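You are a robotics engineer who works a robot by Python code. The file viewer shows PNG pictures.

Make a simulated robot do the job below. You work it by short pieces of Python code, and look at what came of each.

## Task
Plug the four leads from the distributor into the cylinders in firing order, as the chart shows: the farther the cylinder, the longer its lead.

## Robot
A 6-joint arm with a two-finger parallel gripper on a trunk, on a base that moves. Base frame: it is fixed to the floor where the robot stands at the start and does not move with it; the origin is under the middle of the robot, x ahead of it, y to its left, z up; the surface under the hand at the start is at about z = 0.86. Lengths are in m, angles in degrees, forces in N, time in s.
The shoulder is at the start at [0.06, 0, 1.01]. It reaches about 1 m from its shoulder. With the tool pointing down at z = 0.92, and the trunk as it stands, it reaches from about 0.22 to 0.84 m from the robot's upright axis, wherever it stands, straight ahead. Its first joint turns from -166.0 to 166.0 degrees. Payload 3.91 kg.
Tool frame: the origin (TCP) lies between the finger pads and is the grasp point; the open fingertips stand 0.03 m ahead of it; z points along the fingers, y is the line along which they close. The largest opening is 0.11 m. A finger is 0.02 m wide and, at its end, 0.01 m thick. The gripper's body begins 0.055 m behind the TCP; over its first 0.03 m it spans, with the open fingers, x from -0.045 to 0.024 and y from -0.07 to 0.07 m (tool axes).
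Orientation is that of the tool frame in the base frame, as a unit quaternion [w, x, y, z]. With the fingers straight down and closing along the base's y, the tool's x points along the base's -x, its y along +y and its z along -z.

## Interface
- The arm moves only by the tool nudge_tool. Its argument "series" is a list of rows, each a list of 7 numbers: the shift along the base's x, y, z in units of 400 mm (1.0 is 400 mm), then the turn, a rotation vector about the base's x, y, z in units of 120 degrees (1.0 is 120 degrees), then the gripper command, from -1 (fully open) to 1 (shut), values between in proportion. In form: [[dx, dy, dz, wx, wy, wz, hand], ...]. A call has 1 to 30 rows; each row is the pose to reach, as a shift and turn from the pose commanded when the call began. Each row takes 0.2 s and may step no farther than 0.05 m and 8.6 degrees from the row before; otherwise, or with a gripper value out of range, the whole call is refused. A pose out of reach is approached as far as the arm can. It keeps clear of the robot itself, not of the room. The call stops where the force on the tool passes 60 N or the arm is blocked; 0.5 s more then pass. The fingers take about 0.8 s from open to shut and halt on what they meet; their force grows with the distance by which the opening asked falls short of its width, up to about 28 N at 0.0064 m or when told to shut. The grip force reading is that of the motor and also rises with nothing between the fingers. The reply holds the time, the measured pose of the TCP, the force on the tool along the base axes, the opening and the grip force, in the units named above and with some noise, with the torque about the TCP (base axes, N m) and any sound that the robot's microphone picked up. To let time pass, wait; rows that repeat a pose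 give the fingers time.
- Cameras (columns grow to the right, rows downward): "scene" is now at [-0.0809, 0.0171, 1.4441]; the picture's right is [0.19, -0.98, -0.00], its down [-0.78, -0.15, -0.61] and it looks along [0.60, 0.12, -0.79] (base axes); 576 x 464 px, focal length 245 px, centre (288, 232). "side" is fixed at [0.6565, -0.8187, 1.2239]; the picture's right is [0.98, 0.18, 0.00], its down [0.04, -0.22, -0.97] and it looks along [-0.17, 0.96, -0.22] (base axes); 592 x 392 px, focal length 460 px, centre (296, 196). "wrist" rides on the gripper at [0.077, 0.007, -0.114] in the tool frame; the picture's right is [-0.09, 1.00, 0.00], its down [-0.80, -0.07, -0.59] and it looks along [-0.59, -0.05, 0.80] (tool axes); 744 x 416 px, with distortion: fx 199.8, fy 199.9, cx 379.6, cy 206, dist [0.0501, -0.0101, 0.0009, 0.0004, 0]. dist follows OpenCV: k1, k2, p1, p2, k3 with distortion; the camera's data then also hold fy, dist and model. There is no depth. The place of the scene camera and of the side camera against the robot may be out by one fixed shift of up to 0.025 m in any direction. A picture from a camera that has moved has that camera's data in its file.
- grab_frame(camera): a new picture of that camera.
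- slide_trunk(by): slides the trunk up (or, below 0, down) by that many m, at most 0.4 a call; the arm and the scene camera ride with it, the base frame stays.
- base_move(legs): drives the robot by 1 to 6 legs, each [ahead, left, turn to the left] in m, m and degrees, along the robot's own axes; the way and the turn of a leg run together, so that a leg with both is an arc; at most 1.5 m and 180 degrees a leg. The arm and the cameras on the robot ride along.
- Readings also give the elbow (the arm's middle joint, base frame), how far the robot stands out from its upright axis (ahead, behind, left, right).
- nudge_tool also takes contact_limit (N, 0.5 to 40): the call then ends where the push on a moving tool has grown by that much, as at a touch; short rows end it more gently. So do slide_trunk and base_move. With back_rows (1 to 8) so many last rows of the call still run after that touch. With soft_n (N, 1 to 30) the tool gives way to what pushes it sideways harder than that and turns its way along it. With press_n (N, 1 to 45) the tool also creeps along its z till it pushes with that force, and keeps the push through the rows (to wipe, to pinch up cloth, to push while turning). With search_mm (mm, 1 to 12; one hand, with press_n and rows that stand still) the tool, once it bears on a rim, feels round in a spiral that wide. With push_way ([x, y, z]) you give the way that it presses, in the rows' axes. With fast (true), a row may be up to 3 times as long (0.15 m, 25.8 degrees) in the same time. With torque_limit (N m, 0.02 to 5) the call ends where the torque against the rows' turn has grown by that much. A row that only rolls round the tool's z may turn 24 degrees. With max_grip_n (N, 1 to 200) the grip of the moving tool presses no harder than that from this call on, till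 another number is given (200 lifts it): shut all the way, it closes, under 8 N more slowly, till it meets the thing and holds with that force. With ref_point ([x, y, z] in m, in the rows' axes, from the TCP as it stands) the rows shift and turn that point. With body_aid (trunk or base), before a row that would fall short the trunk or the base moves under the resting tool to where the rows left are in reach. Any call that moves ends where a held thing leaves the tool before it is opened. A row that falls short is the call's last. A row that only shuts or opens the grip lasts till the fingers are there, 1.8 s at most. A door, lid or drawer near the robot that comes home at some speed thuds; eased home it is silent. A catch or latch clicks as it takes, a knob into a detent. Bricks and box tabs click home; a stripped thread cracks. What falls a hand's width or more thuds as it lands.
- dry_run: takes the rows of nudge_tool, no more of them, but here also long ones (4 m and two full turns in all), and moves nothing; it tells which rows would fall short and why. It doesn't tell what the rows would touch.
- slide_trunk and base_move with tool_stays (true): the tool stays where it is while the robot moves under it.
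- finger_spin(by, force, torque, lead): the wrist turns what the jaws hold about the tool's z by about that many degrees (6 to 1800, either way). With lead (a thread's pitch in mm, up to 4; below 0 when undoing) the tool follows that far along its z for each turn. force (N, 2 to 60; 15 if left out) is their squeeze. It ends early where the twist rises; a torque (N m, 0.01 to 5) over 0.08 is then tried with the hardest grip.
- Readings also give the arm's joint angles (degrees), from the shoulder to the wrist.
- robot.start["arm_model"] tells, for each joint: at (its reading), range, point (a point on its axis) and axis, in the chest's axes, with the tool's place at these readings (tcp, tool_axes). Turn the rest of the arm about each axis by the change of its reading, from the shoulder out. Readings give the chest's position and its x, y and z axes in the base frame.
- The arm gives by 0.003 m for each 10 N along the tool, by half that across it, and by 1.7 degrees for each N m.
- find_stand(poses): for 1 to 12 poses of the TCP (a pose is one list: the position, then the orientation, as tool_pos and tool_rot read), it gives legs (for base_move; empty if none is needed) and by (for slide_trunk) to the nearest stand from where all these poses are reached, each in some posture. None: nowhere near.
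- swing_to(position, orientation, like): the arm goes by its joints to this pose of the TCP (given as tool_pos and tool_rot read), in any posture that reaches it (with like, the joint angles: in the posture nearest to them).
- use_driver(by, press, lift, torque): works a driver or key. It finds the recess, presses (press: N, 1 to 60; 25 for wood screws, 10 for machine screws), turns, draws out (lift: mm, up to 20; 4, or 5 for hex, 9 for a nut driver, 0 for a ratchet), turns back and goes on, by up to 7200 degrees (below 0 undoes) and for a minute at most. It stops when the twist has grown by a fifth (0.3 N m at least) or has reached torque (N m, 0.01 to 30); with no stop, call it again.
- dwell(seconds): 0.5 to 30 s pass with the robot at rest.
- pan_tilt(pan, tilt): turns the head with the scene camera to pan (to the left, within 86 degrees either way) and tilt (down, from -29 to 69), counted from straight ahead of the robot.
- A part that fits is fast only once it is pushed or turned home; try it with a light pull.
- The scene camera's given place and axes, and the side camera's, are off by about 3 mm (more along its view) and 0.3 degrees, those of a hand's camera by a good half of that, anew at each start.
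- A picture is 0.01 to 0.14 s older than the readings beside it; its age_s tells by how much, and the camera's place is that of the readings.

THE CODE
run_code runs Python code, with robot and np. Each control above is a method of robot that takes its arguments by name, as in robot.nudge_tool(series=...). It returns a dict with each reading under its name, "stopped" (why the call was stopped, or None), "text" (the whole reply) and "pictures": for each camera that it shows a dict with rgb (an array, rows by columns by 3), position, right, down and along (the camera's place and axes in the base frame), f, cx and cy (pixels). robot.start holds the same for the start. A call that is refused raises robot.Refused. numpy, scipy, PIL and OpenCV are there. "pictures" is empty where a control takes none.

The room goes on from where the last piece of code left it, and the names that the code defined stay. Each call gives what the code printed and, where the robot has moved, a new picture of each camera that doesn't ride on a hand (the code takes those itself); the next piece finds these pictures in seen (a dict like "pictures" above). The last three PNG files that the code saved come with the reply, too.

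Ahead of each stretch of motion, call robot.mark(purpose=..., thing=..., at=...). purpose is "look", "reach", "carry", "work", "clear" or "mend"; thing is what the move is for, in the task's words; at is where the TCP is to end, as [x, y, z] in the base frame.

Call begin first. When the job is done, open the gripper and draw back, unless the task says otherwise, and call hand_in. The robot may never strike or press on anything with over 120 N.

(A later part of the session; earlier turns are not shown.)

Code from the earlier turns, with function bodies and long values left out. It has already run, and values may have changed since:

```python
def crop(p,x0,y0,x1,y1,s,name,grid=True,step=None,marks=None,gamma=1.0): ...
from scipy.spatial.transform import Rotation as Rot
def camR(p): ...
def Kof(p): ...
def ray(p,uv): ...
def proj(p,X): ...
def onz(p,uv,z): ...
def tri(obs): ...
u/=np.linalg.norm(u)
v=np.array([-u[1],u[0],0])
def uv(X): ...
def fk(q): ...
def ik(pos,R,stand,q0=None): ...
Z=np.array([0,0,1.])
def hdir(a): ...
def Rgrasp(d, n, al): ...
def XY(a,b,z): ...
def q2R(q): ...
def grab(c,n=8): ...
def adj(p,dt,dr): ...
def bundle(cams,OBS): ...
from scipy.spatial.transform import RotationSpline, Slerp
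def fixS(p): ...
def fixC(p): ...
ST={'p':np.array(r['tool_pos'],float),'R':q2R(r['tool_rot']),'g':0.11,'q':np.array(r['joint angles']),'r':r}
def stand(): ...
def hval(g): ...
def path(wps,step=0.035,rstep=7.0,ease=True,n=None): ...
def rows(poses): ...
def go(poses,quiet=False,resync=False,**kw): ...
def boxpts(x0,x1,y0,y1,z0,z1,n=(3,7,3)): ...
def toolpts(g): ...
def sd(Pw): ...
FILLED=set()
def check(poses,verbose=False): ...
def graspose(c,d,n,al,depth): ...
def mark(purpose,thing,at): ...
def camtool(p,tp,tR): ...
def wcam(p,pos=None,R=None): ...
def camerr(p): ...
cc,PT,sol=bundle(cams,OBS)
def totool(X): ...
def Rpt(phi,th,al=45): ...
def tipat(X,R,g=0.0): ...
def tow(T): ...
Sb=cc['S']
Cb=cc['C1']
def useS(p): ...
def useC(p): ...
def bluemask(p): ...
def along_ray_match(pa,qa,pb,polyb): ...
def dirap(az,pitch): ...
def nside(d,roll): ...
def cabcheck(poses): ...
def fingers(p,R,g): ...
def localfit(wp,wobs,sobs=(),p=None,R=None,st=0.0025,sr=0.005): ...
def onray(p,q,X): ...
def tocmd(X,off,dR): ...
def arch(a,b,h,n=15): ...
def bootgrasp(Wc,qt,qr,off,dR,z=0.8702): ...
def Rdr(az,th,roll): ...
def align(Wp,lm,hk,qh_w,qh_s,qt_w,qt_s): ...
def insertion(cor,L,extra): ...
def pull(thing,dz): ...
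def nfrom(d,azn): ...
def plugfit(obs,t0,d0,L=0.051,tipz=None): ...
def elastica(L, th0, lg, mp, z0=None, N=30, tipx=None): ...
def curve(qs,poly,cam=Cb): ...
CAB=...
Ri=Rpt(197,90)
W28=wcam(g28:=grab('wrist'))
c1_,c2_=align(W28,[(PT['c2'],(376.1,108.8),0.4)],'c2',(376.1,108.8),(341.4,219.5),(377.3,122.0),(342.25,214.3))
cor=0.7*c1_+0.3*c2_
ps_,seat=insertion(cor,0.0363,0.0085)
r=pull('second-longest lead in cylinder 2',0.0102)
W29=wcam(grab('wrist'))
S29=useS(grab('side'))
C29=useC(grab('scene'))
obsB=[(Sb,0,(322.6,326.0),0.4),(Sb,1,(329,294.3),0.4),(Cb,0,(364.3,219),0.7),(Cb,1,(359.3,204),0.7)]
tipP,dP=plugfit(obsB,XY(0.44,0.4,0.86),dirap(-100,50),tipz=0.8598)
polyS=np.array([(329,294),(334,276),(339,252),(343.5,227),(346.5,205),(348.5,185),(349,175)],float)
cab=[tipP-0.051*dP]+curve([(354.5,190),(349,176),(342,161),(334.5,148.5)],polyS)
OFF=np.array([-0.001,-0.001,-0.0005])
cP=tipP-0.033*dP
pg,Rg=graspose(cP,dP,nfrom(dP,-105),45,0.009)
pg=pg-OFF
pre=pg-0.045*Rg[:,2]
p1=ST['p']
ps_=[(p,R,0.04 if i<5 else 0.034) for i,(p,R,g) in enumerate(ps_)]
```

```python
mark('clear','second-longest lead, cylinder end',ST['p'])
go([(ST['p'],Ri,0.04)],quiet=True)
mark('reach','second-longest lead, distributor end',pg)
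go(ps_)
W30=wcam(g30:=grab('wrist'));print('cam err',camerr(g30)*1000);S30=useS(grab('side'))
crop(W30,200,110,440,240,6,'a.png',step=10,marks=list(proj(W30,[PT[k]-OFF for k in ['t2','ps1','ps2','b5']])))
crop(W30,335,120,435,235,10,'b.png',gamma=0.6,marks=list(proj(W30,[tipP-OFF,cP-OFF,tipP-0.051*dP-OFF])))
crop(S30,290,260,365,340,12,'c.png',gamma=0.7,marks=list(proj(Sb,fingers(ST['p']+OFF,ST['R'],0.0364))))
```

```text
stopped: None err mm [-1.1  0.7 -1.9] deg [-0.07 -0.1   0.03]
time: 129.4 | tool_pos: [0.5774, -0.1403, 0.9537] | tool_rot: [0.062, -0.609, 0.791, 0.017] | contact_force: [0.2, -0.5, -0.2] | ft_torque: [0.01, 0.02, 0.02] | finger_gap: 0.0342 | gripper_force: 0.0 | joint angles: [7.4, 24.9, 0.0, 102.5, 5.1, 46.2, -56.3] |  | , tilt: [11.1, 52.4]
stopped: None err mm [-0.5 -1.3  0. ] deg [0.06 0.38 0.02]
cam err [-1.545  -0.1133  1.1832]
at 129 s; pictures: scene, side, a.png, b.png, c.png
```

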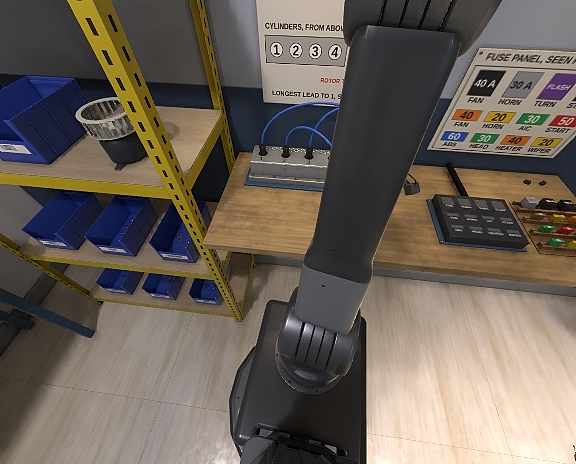

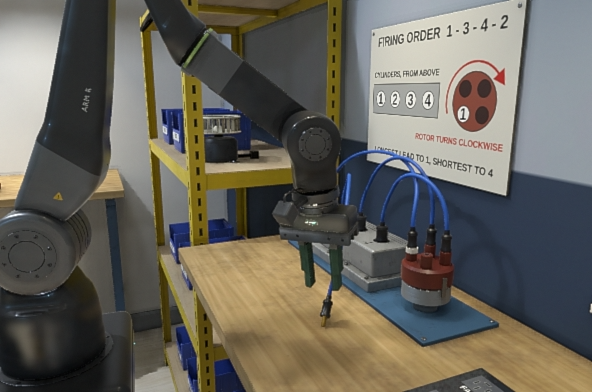

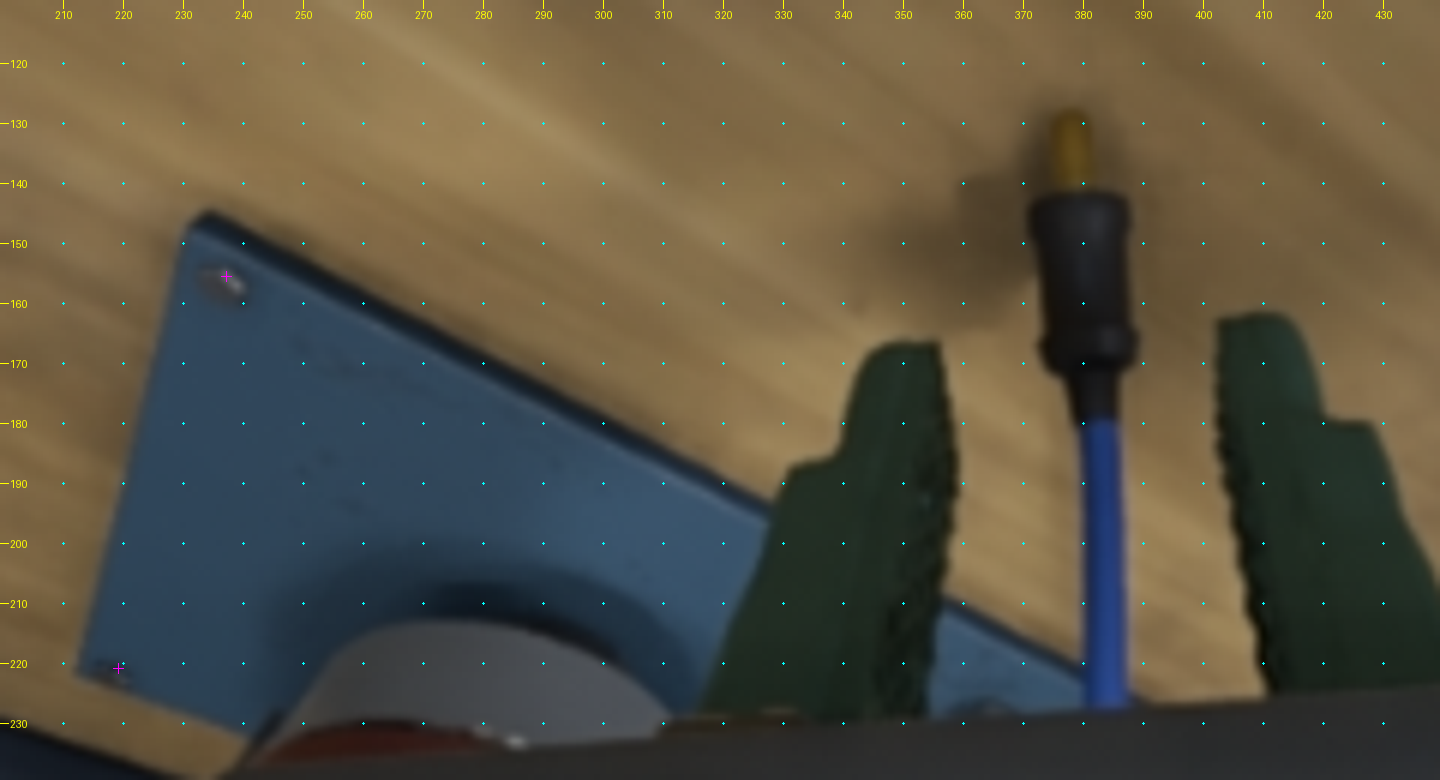

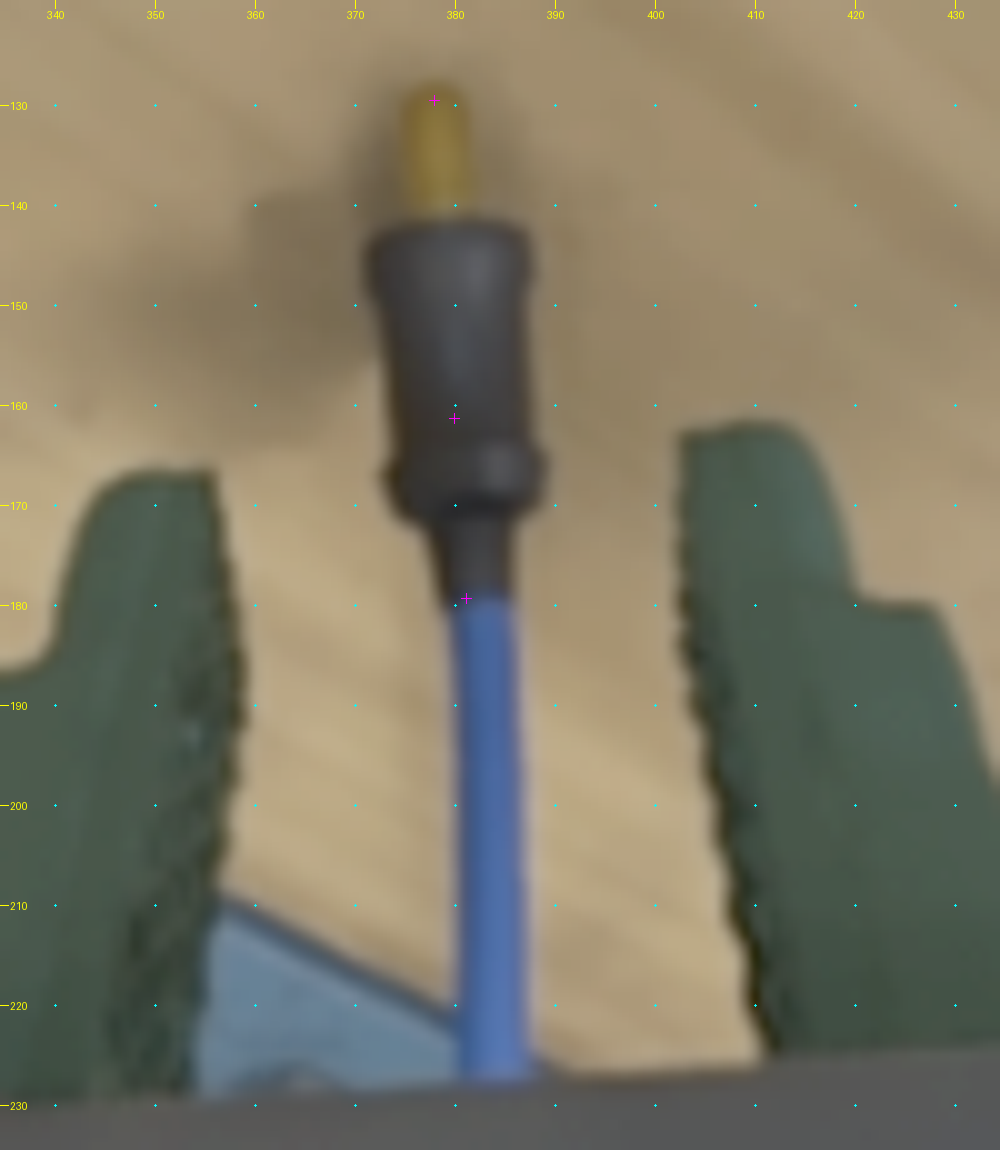

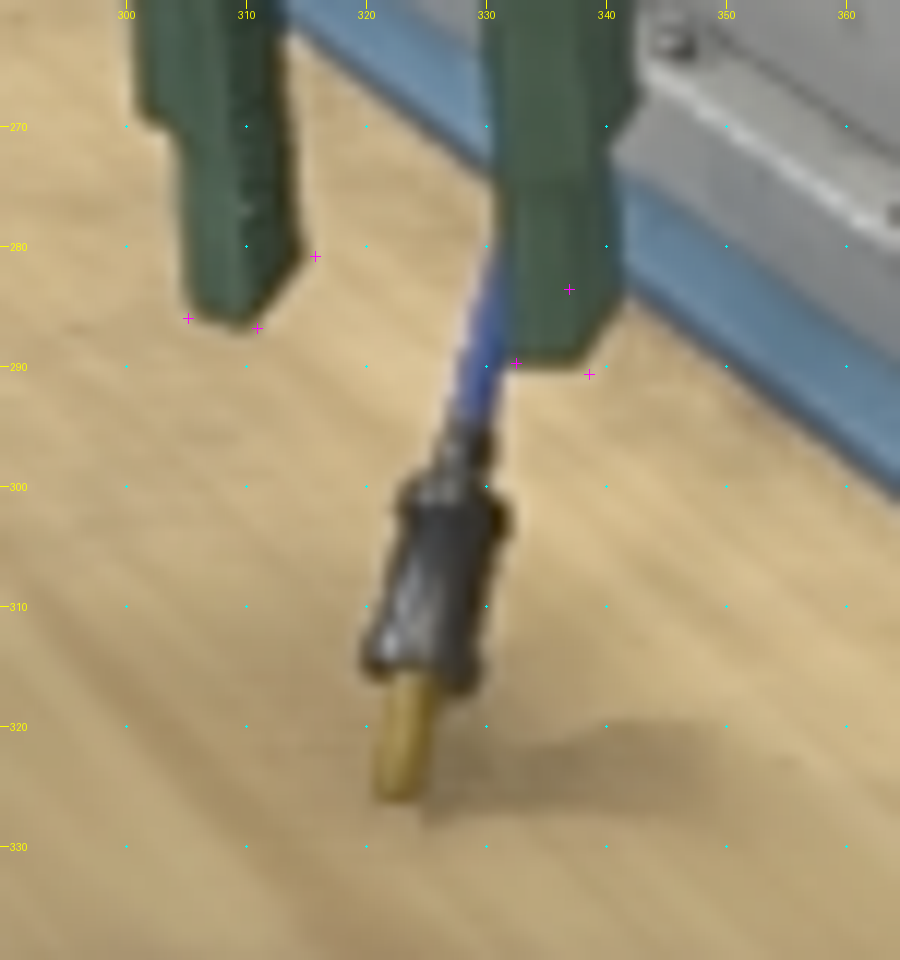

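```python
off,dR=localfit(W30,[(PT['ps1'],(237,157.3),0.8),(PT['ps2'],(218,221.7),1.0)],[((.01,.0182,.03),(310.3,287.2),0.6),((.01,-.0182,.03),(331.7,290),0.6),((-.01,.0182,.03),(315,280.8),0.7)],st=0.003)
Wc=wcam(W30,ST['p']+off,dR@ST['R'])
tipP,dP=plugfit([(Wc,0,(378.0,128.0),0.5),(Wc,1,(382.3,179.3),0.5)]+obsB,tipP,dP,tipz=0.8598)
tipc=tocmd(onray(Wc,(378.0,128.0),tipP),off,dR);rearc=tocmd(onray(Wc,(382.3,179.3),tipP-0.051*dP),off,dR);dc=(tipc-rearc)/np.linalg.norm(tipc-rearc)
print(np.linalg.norm(tipc-rearc),np.degrees(np.arctan2(dc[1],dc[0])),np.degrees(np.arcsin(-dc[2])))
pg,Rg=graspose(tipc-0.0335*dc,dc,nfrom(dc,-105),45,0.009)
dl=ST['R'].T@(pg-ST['p']);print(dl,np.degrees(Rot.from_matrix(ST['R'].T@Rg).as_rotvec()))
assert abs(dl[0])<0.005 and abs(dl[1])<0.004 and abs(dl[2]-0.045)<0.005
ps_=[(p,R,0.034) for p,R,g in path([(pg,Rg,0.034)],step=0.016)]
check([(p+off,R,g) for p,R,g in ps_])
mark('reach','second-longest lead, distributor end',pg)
go(ps_+[(pg,Rg,0.034),(pg,Rg,0.0)])
W31=wcam(g31:=grab('wrist'));print('cam err',camerr(g31)*1000)
crop(W31,335,130,435,235,10,'b.png',gamma=0.6,marks=list(proj(W31,[tipc,rearc])))
```

```text
off mm [-2.0164 -1.9268 -0.614 ] deg [-0.0377  0.1508  0.0336] res [-0.3 -0.7  0.8  0.3 -0.2 -0.2  0.1  0.2  0.   0.4]
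tip [0.4464 0.3981 0.8604] az,pitch [-99.9979  48.6831] sd [0.0004 0.0006 0.0006 0.9403 1.5562] res [-1.2  1.8 -1.4  0.5 -2.2  0.2 -2.2  1.8  0.6 -0.3 -0.1  0.3  0.6]
0.05150486695377681 -99.9472062557275 48.41589623865654
[-0.0013  0.0013  0.0452] [ 1.2943  3.2503 -0.1187]
5 rows; q end [  5.  31. 105.  -0.  39. -51.] min|J5| 39.0 max step [1. 2. 1. 2. 2. 2.]
[(('finger', 'table'), 15, 4)]
time: 131.5 | tool_pos: [0.5807, -0.1313, 0.9096] | tool_rot: [0.049, -0.609, 0.791, -0.012] | contact_force: [0.3, -0.5, -0.5] | mean force: [0.34, -0.18, -0.1] | ft_torque: [0.02, 0.01, 0.0] | finger_gap: 0.0157 | gripper_force: 28.4 | joint angles: [4.7, 30.8, 0.0, 104.6, -0.1, 38.9, -50.4] |  | , tilt: [11.1, 52.4]
stopped: None err mm [-0.   1.5  0.6] deg [-0.   -0.05  0.04]
cam err [0.0674 0.6426 1.3835]
at 132 s; pictures: scene, side, b.png
```

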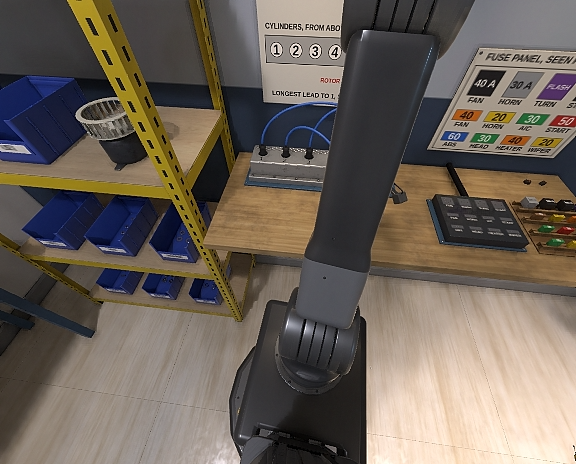

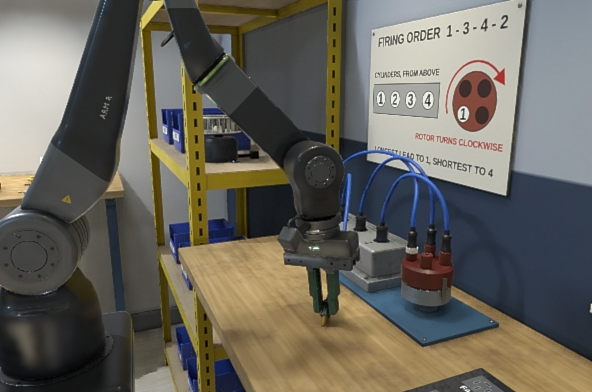

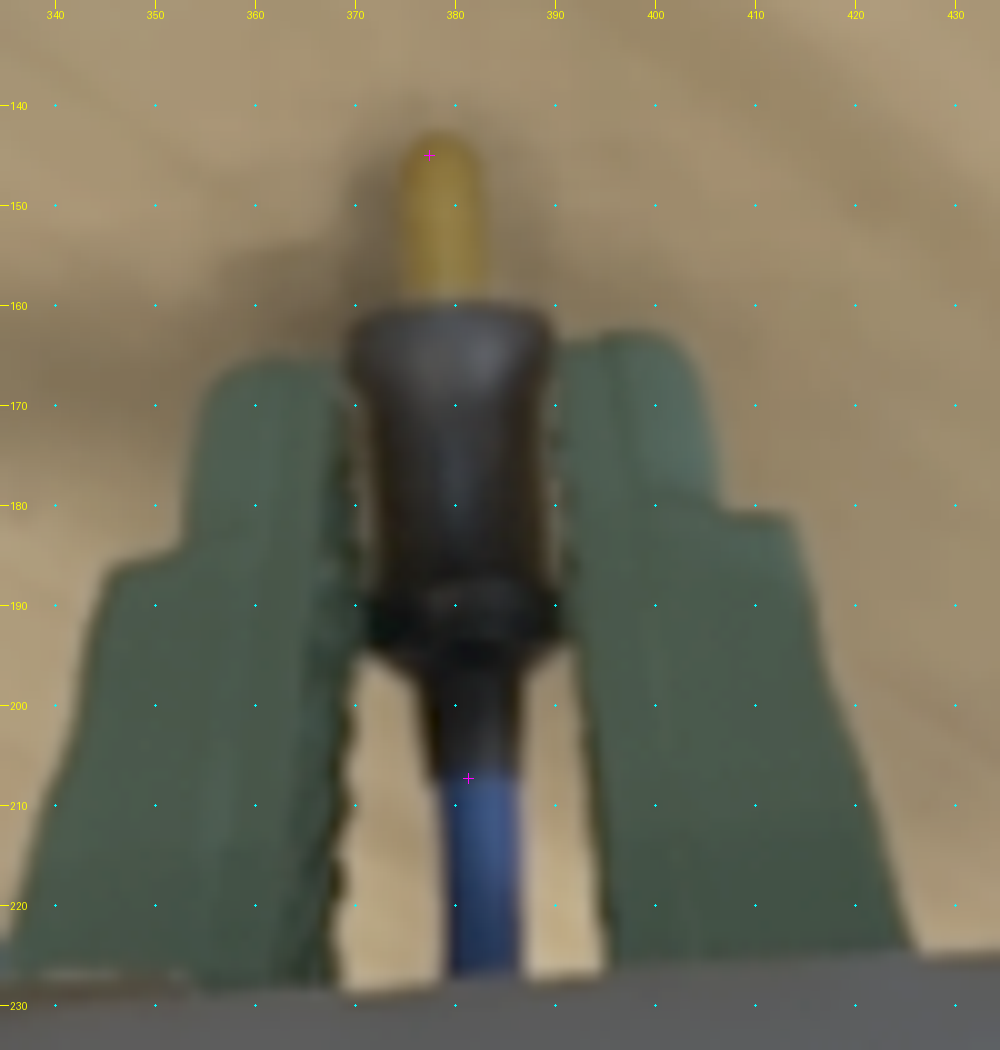

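```python
tipT=totool(onray(W31,(378.3,143.0),tipc));rearT=totool(onray(W31,(382.2,207.2),rearc));dT=(tipT-rearT)/np.linalg.norm(tipT-rearT);frontT=tipT-0.0153*dT
print(tipT,rearT,dT)
del CAB['B']
Ri=Rpt(-67,90);OFF=np.array([-0.001,-0.0005,0.0004])
hole=PT['t2']-OFF
Rm=Slerp([0,1],Rot.from_matrix([ST['R'],Ri]))
t0=tow(tipT)
wp=[tipat(t0+0.04*Z+0.006*v+0.003*u,Rm(0.13).as_matrix()),tipat(XY(0.48,0.48,0.978),Rm(0.68).as_matrix()),tipat(hole+0.025*Z+0.002*u-0.02*v,Rm(0.97).as_matrix()),tipat(hole+0.010*Z,Ri)]
ps_=path(wp,step=0.022,rstep=6)
check([(p+OFF,R,0.016) for p,R,g in ps_]);cabcheck([(p+OFF,R,0.016) for p,R,g in ps_])
print([np.round(uv(p+R@tipT),3) for p,R,g in ps_])
t=robot.dry_run(series=rows(ps_))['text'];print(t);assert 'every row' in t
mark('carry','second-longest lead, distributor end, to tower 2',tipat(hole-0.016*Z,Ri)[0])
go(ps_)
W32=wcam(g32:=grab('wrist'));print('cam err',camerr(g32)*1000);S32=useS(grab('side'))
crop(W32,300,105,440,230,9,'a.png',gamma=0.7,marks=list(proj(W32,[tow(tipT),tow(frontT),tow(rearT)]+[PT[k]-OFF for k in ['t1','t2','t3','t4']])))
crop(S32,390,205,465,275,15,'b.png',gamma=0.7,marks=list(proj(S32,[tow(tipT)+OFF,tow(rearT)+OFF,PT['t2']])))
```

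```text
[0.0215 0.0008 0.0479] [-0.0163  0.0006  0.011 ] [0.7159 0.0033 0.6982]
14 rows; q end [  25.   48.   52.   42.   95. -110.] min|J5| 40.0 max step [3. 4. 6. 5. 6. 9.]
[(('finger', 't4'), 8, 13), (('finger', 't1'), 18, 13), (('finger', 'table'), 24, 0), (('finger', 't3'), 27, 13), (('finger', 't2'), 30, 13)]
D {'finger': [135, 132, 128, 119, 107, 94, 82, 68, 55, 43, 35, 31, 28, 25], 'body': [92, 91, 91, 89, 85, 83, 83, 84, 86, 91, 96, 97, 90, 86], 'cam': [202, 203, 204, 203, 200, 197, 195, 192, 190, 188, 187, 184, 180, 178]}
C {'finger': [173, 170, 166, 157, 145, 132, 120, 105, 91, 76, 61, 46, 37, 34], 'body': [129, 128, 127, 123, 117, 112, 108, 106, 103, 100, 99, 97, 91, 88], 'cam': [240, 240, 239, 237, 233, 228, 223, 217, 211, 205, 199, 193, 187, 184]}
A {'finger': [178, 173, 163, 151, 140, 128, 114, 98, 81, 64, 48, 29, 18, 14], 'body': [123, 118, 114, 107, 98, 91, 82, 77, 74, 72, 71, 70, 62, 59], 'cam': [224, 224, 223, 218, 212, 205, 198, 192, 184, 176, 167, 158, 151, 148]}
[array([0.446, 0.399, 0.867]), array([0.447, 0.401, 0.882]), array([0.45 , 0.405, 0.901]), array([0.454, 0.413, 0.919]), array([0.46 , 0.424, 0.935]), array([0.466, 0.438, 0.949]), array([0.472, 0.453, 0.962]), array([0.477, 0.47 , 0.973]), array([0.481, 0.487, 0.981]), array([0.485, 0.506, 0.988]), array([0.487, 0.526, 0.993]), array([0.487, 0.547, 0.995]), array([0.486, 0.559, 0.986]), array([0.486, 0.564, 0.981])]
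every row is in reach
time: 134.7 | tool_pos: [0.7476, -0.1084, 1.0289] | tool_rot: [-0.212, 0.77, -0.51, -0.319] | contact_force: [0.3, -0.2, 0.1] | ft_torque: [-0.01, -0.02, -0.02] | finger_gap: 0.0157 | gripper_force: 28.5 | joint angles: [24.7, 48.2, 0.0, 52.4, 42.5, 94.8, -110.4] |  | , tilt: [11.1, 52.4]
stopped: None err mm [ 1.4  1.2 -0.9] deg [ 0.07 -0.04 -0.06]
cam err [-0.3602  1.1127 -1.0901]
at 135 s; pictures: scene, side, a.png, b.png
```

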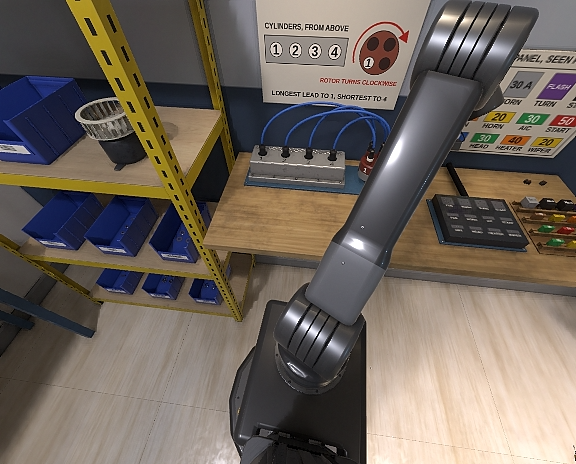

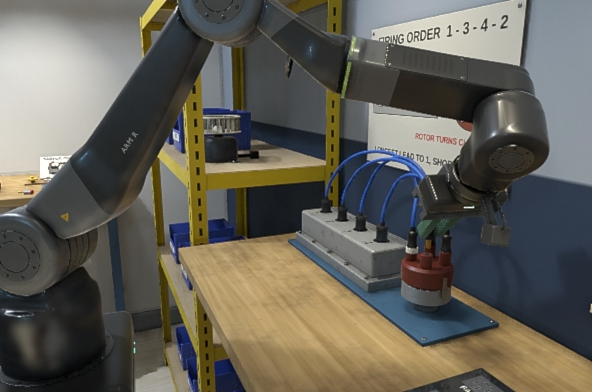

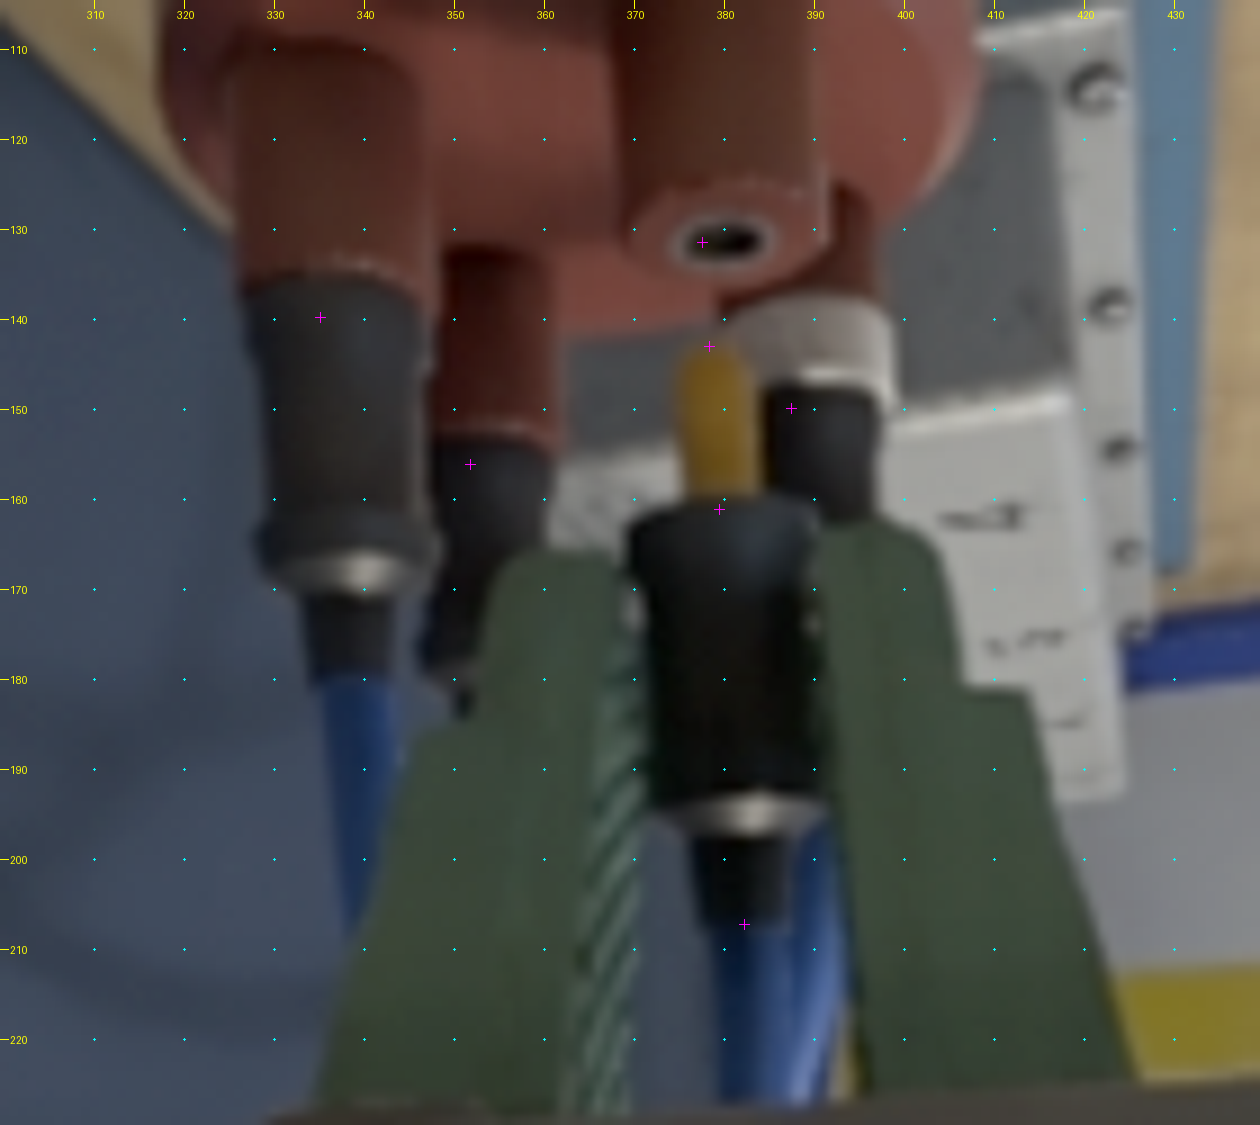

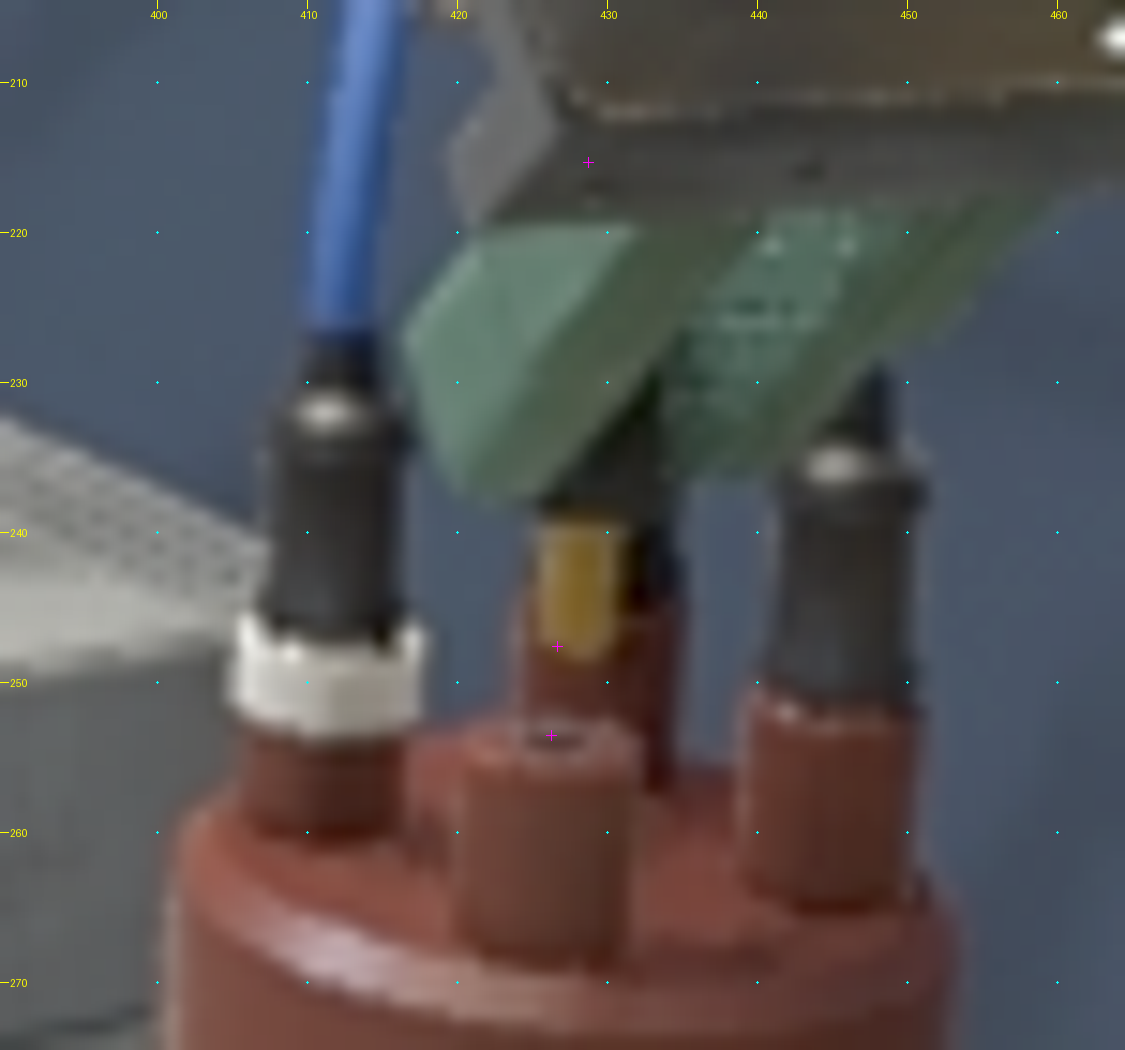

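```python
c1_,c2_=align(W32,[(PT['t2'],(379.7,131.4),0.35),(PT['b5'],(421.7,114.3),1.0),(PT['b1'],(425.8,174.3),0.8)],'t2',(379.7,131.4),(426.3,253.7),(378.6,142.9),(427.9,248.3))
cor=0.6*c1_+0.4*c2_;print(cor*1000)
assert np.linalg.norm(cor[:2])<0.004 and -0.013<cor[2]<-0.007
ps_,seat=insertion(cor,0.0165,0.0088)
mark('work','second-longest lead into tower 2',seat)
r=go(ps_,contact_limit=28)
print('vs seat',(np.array(r['tool_pos'])-seat)*1000)
W33=wcam(grab('wrist'))
crop(W33,310,120,440,230,9,'a.png',gamma=0.6)
```

```text
off mm [ 0.8457 -0.4467  0.5612] deg [ 0.0632  0.0354 -0.0536] res [-0.   0.   0.1 -0.3 -0.2  0.5]
tri [-1.7159  0.058  -9.6714] [array([-0.1, -0.4]), array([-0.2, -0.7])] [array([-0. , -0.1]), array([-0. , -0.1])] model [ -1.8311  -0.1149 -10.1847]
[-1.762  -0.0112 -9.8767]
time: 137.1 | tool_pos: [0.7454, -0.1096, 1.0003] | tool_rot: [-0.219, 0.768, -0.508, -0.322] | contact_force: [0.4, 4.0, 17.6] | ft_torque: [0.47, 0.12, -0.05] | finger_gap: 0.0157 | gripper_force: 28.1 | joint angles: [25.1, 49.9, 0.0, 54.3, 43.2, 92.4, -113.3] |  | , tilt: [11.1, 52.4] | heard: snap
stopped: None err mm [ 0.9 -0.   5.6] deg [ 0.98 -0.16 -0.19]
vs seat [ 0.9294 -0.0323 -3.1504]
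at 137 s; pictures: scene, side, a.png
```

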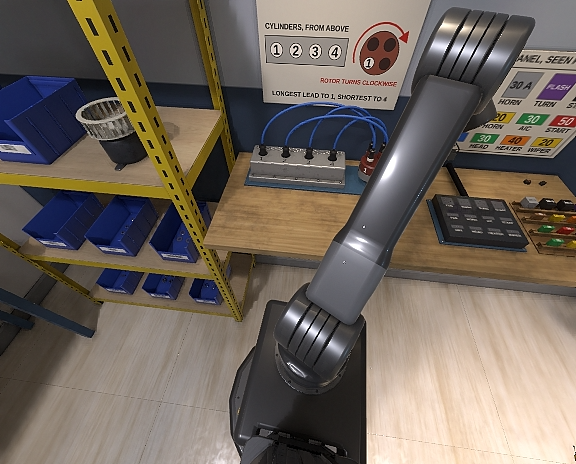

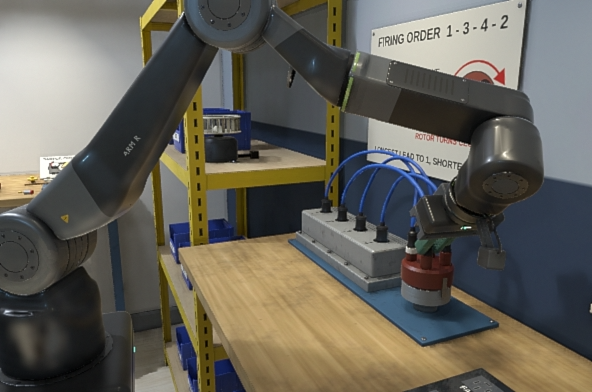

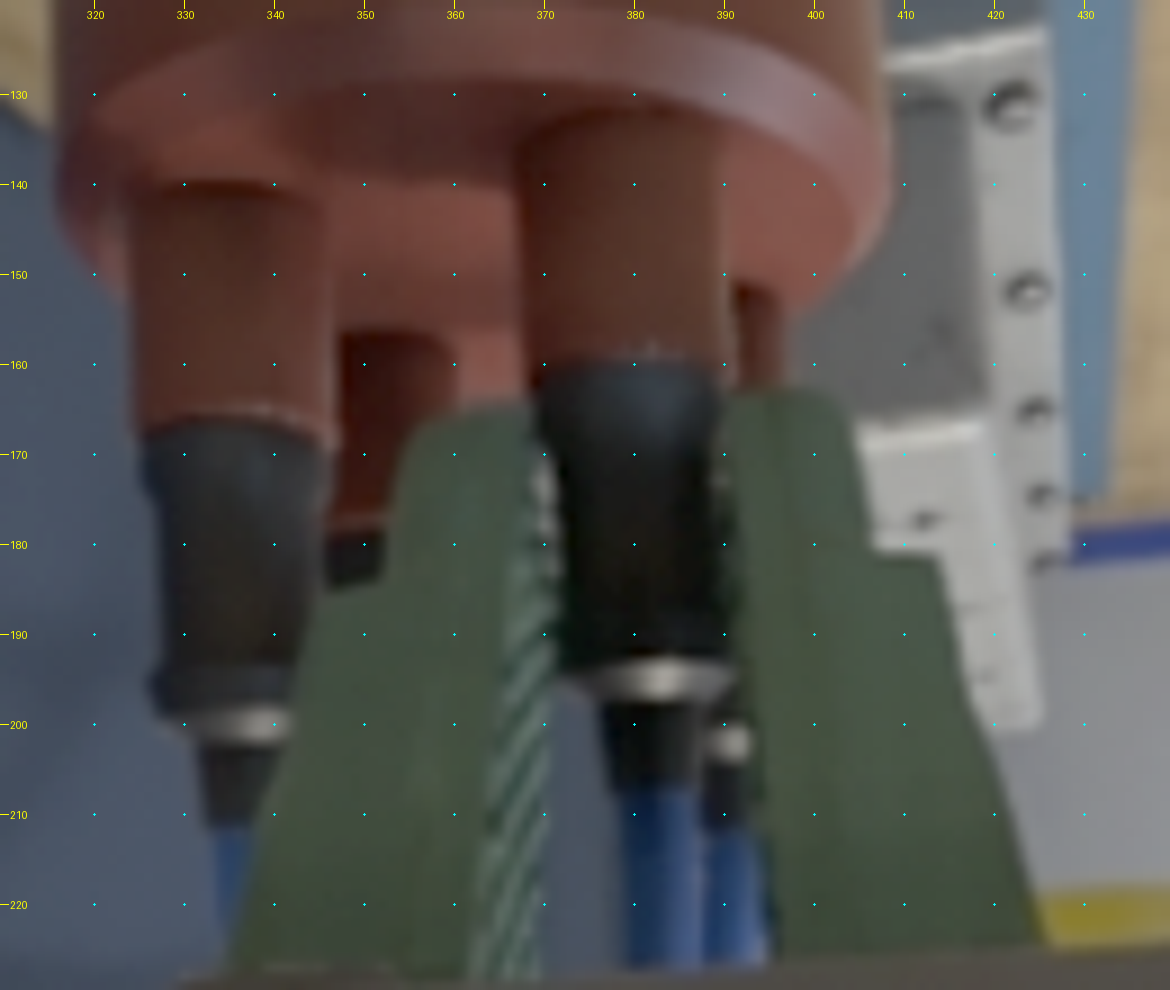

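```python
r=pull('second-longest lead in tower 2',0.0098)
assert r['contact_force'][2]<-1.5 and abs(r['tool_pos'][2]-1.0015)<0.003
FILLED.add('t2')
p1=ST['p']
pend=XY(0.53,0.44,1.16)
ps_=path([(p1-0.045*Ri[:,2],Ri,0.024),(XY(0.545,0.50,1.09),Rpt(280,76),0.06),(pend,Rpt(265,58),0.11)],step=0.03,rstep=7)
ps_=[(p,R,0.024 if i<3 else (0.11 if i>4 else 0.06)) for i,(p,R,g) in enumerate(ps_)]
check(ps_);cabcheck(ps_)
```

```text
time: 138.0 | tool_pos: [0.7454, -0.1081, 1.0023] | tool_rot: [-0.213, 0.77, -0.51, -0.318] | contact_force: [2.1, 1.6, -5.1] | mean force: [2.38, 0.62, -5.68] | ft_torque: [-0.02, -0.14, -0.01] | finger_gap: 0.0157 | gripper_force: 28.0 | joint angles: [24.7, 49.3, 0.0, 54.7, 42.4, 92.1, -112.8] |  | , tilt: [11.1, 52.4]
stopped: None err mm [ 0.9  1.5 -2.2] deg [ 0.1  -0.19 -0.12]
10 rows; q end [ 22.  22.  69.  13.  87. -78.] min|J5| 86.0 max step [2. 5. 4. 5. 4. 7.]
[(('finger', 't2'), 0, 0), (('finger', 't4'), 4, 0), (('finger', 't1'), 24, 0), (('finger', 'dist'), 31, 0), (('finger', 't3'), 32, 0)]
D {'finger': [33, 48, 64, 79, 89, 108, 121, 137, 149, 155], 'body': [82, 103, 125, 137, 146, 158, 171, 184, 194, 199], 'cam': [182, 200, 216, 228, 240, 255, 272, 287, 298, 303]}
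C {'finger': [40, 55, 72, 85, 99, 116, 134, 151, 163, 169], 'body': [87, 107, 128, 139, 150, 163, 178, 191, 200, 204], 'cam': [190, 207, 223, 238, 253, 270, 284, 300, 311, 317]}
A {'finger': [15, 21, 38, 50, 68, 84, 103, 120, 133, 140], 'body': [55, 76, 98, 111, 123, 138, 155, 171, 181, 186], 'cam': [153, 171, 188, 206, 223, 239, 256, 274, 287, 293]}
at 138 s; pictures: scene, side
```

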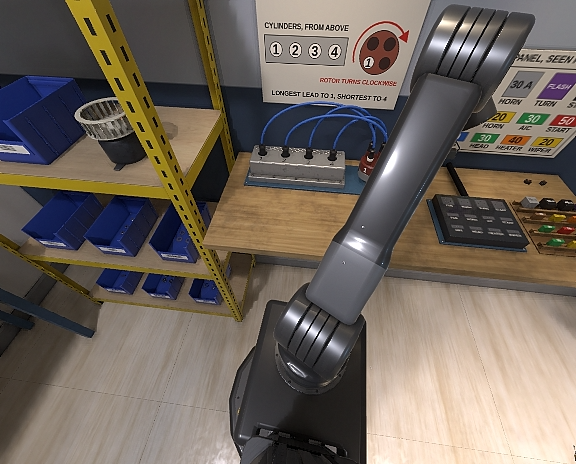

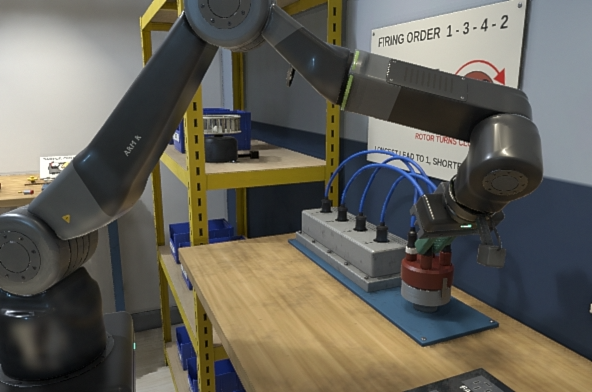

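```python
mark('clear','second-longest lead, distributor end',pend)
go([(ST['p'],Ri,0.024)],quiet=True)
r=go(ps_)
Sf=useS(grab('side'));Wf=wcam(grab('wrist'));Cf=useC(grab('scene'))
tops=[PT[k]+0.0385*Z for k in ['c1','c2','c3','c4']]+[PT[k]+0.0345*Z for k in ['t1','t2','t3','t4']]
crop(Sf,305,135,470,300,8,'a.png',gamma=0.8,marks=list(proj(Sb,tops)))
crop(Wf,0,0,744,416,2,'b.png',step=50)
crop(Cf,235,85,400,205,8,'c.png',gamma=0.8,grid=False)
```

```text
stopped: None err mm [ 0.7  1.2 -1.9] deg [ 0.1  -0.19 -0.12]
time: 141.7 | tool_pos: [0.6595, -0.1977, 1.1616] | tool_rot: [0.084, -0.669, 0.735, 0.074] | contact_force: [0.0, 0.5, -0.2] | ft_torque: [-0.02, 0.0, 0.02] | finger_gap: 0.1096 | gripper_force: 0.1 | joint angles: [21.5, 22.0, 0.0, 68.2, 12.5, 86.8, -77.1] |  | , tilt: [11.1, 52.4]
stopped: None err mm [-0.2  0.5  1.6] deg [-0.17 -0.19 -0.41]
at 142 s; pictures: scene, side, a.png, b.png, c.png
```

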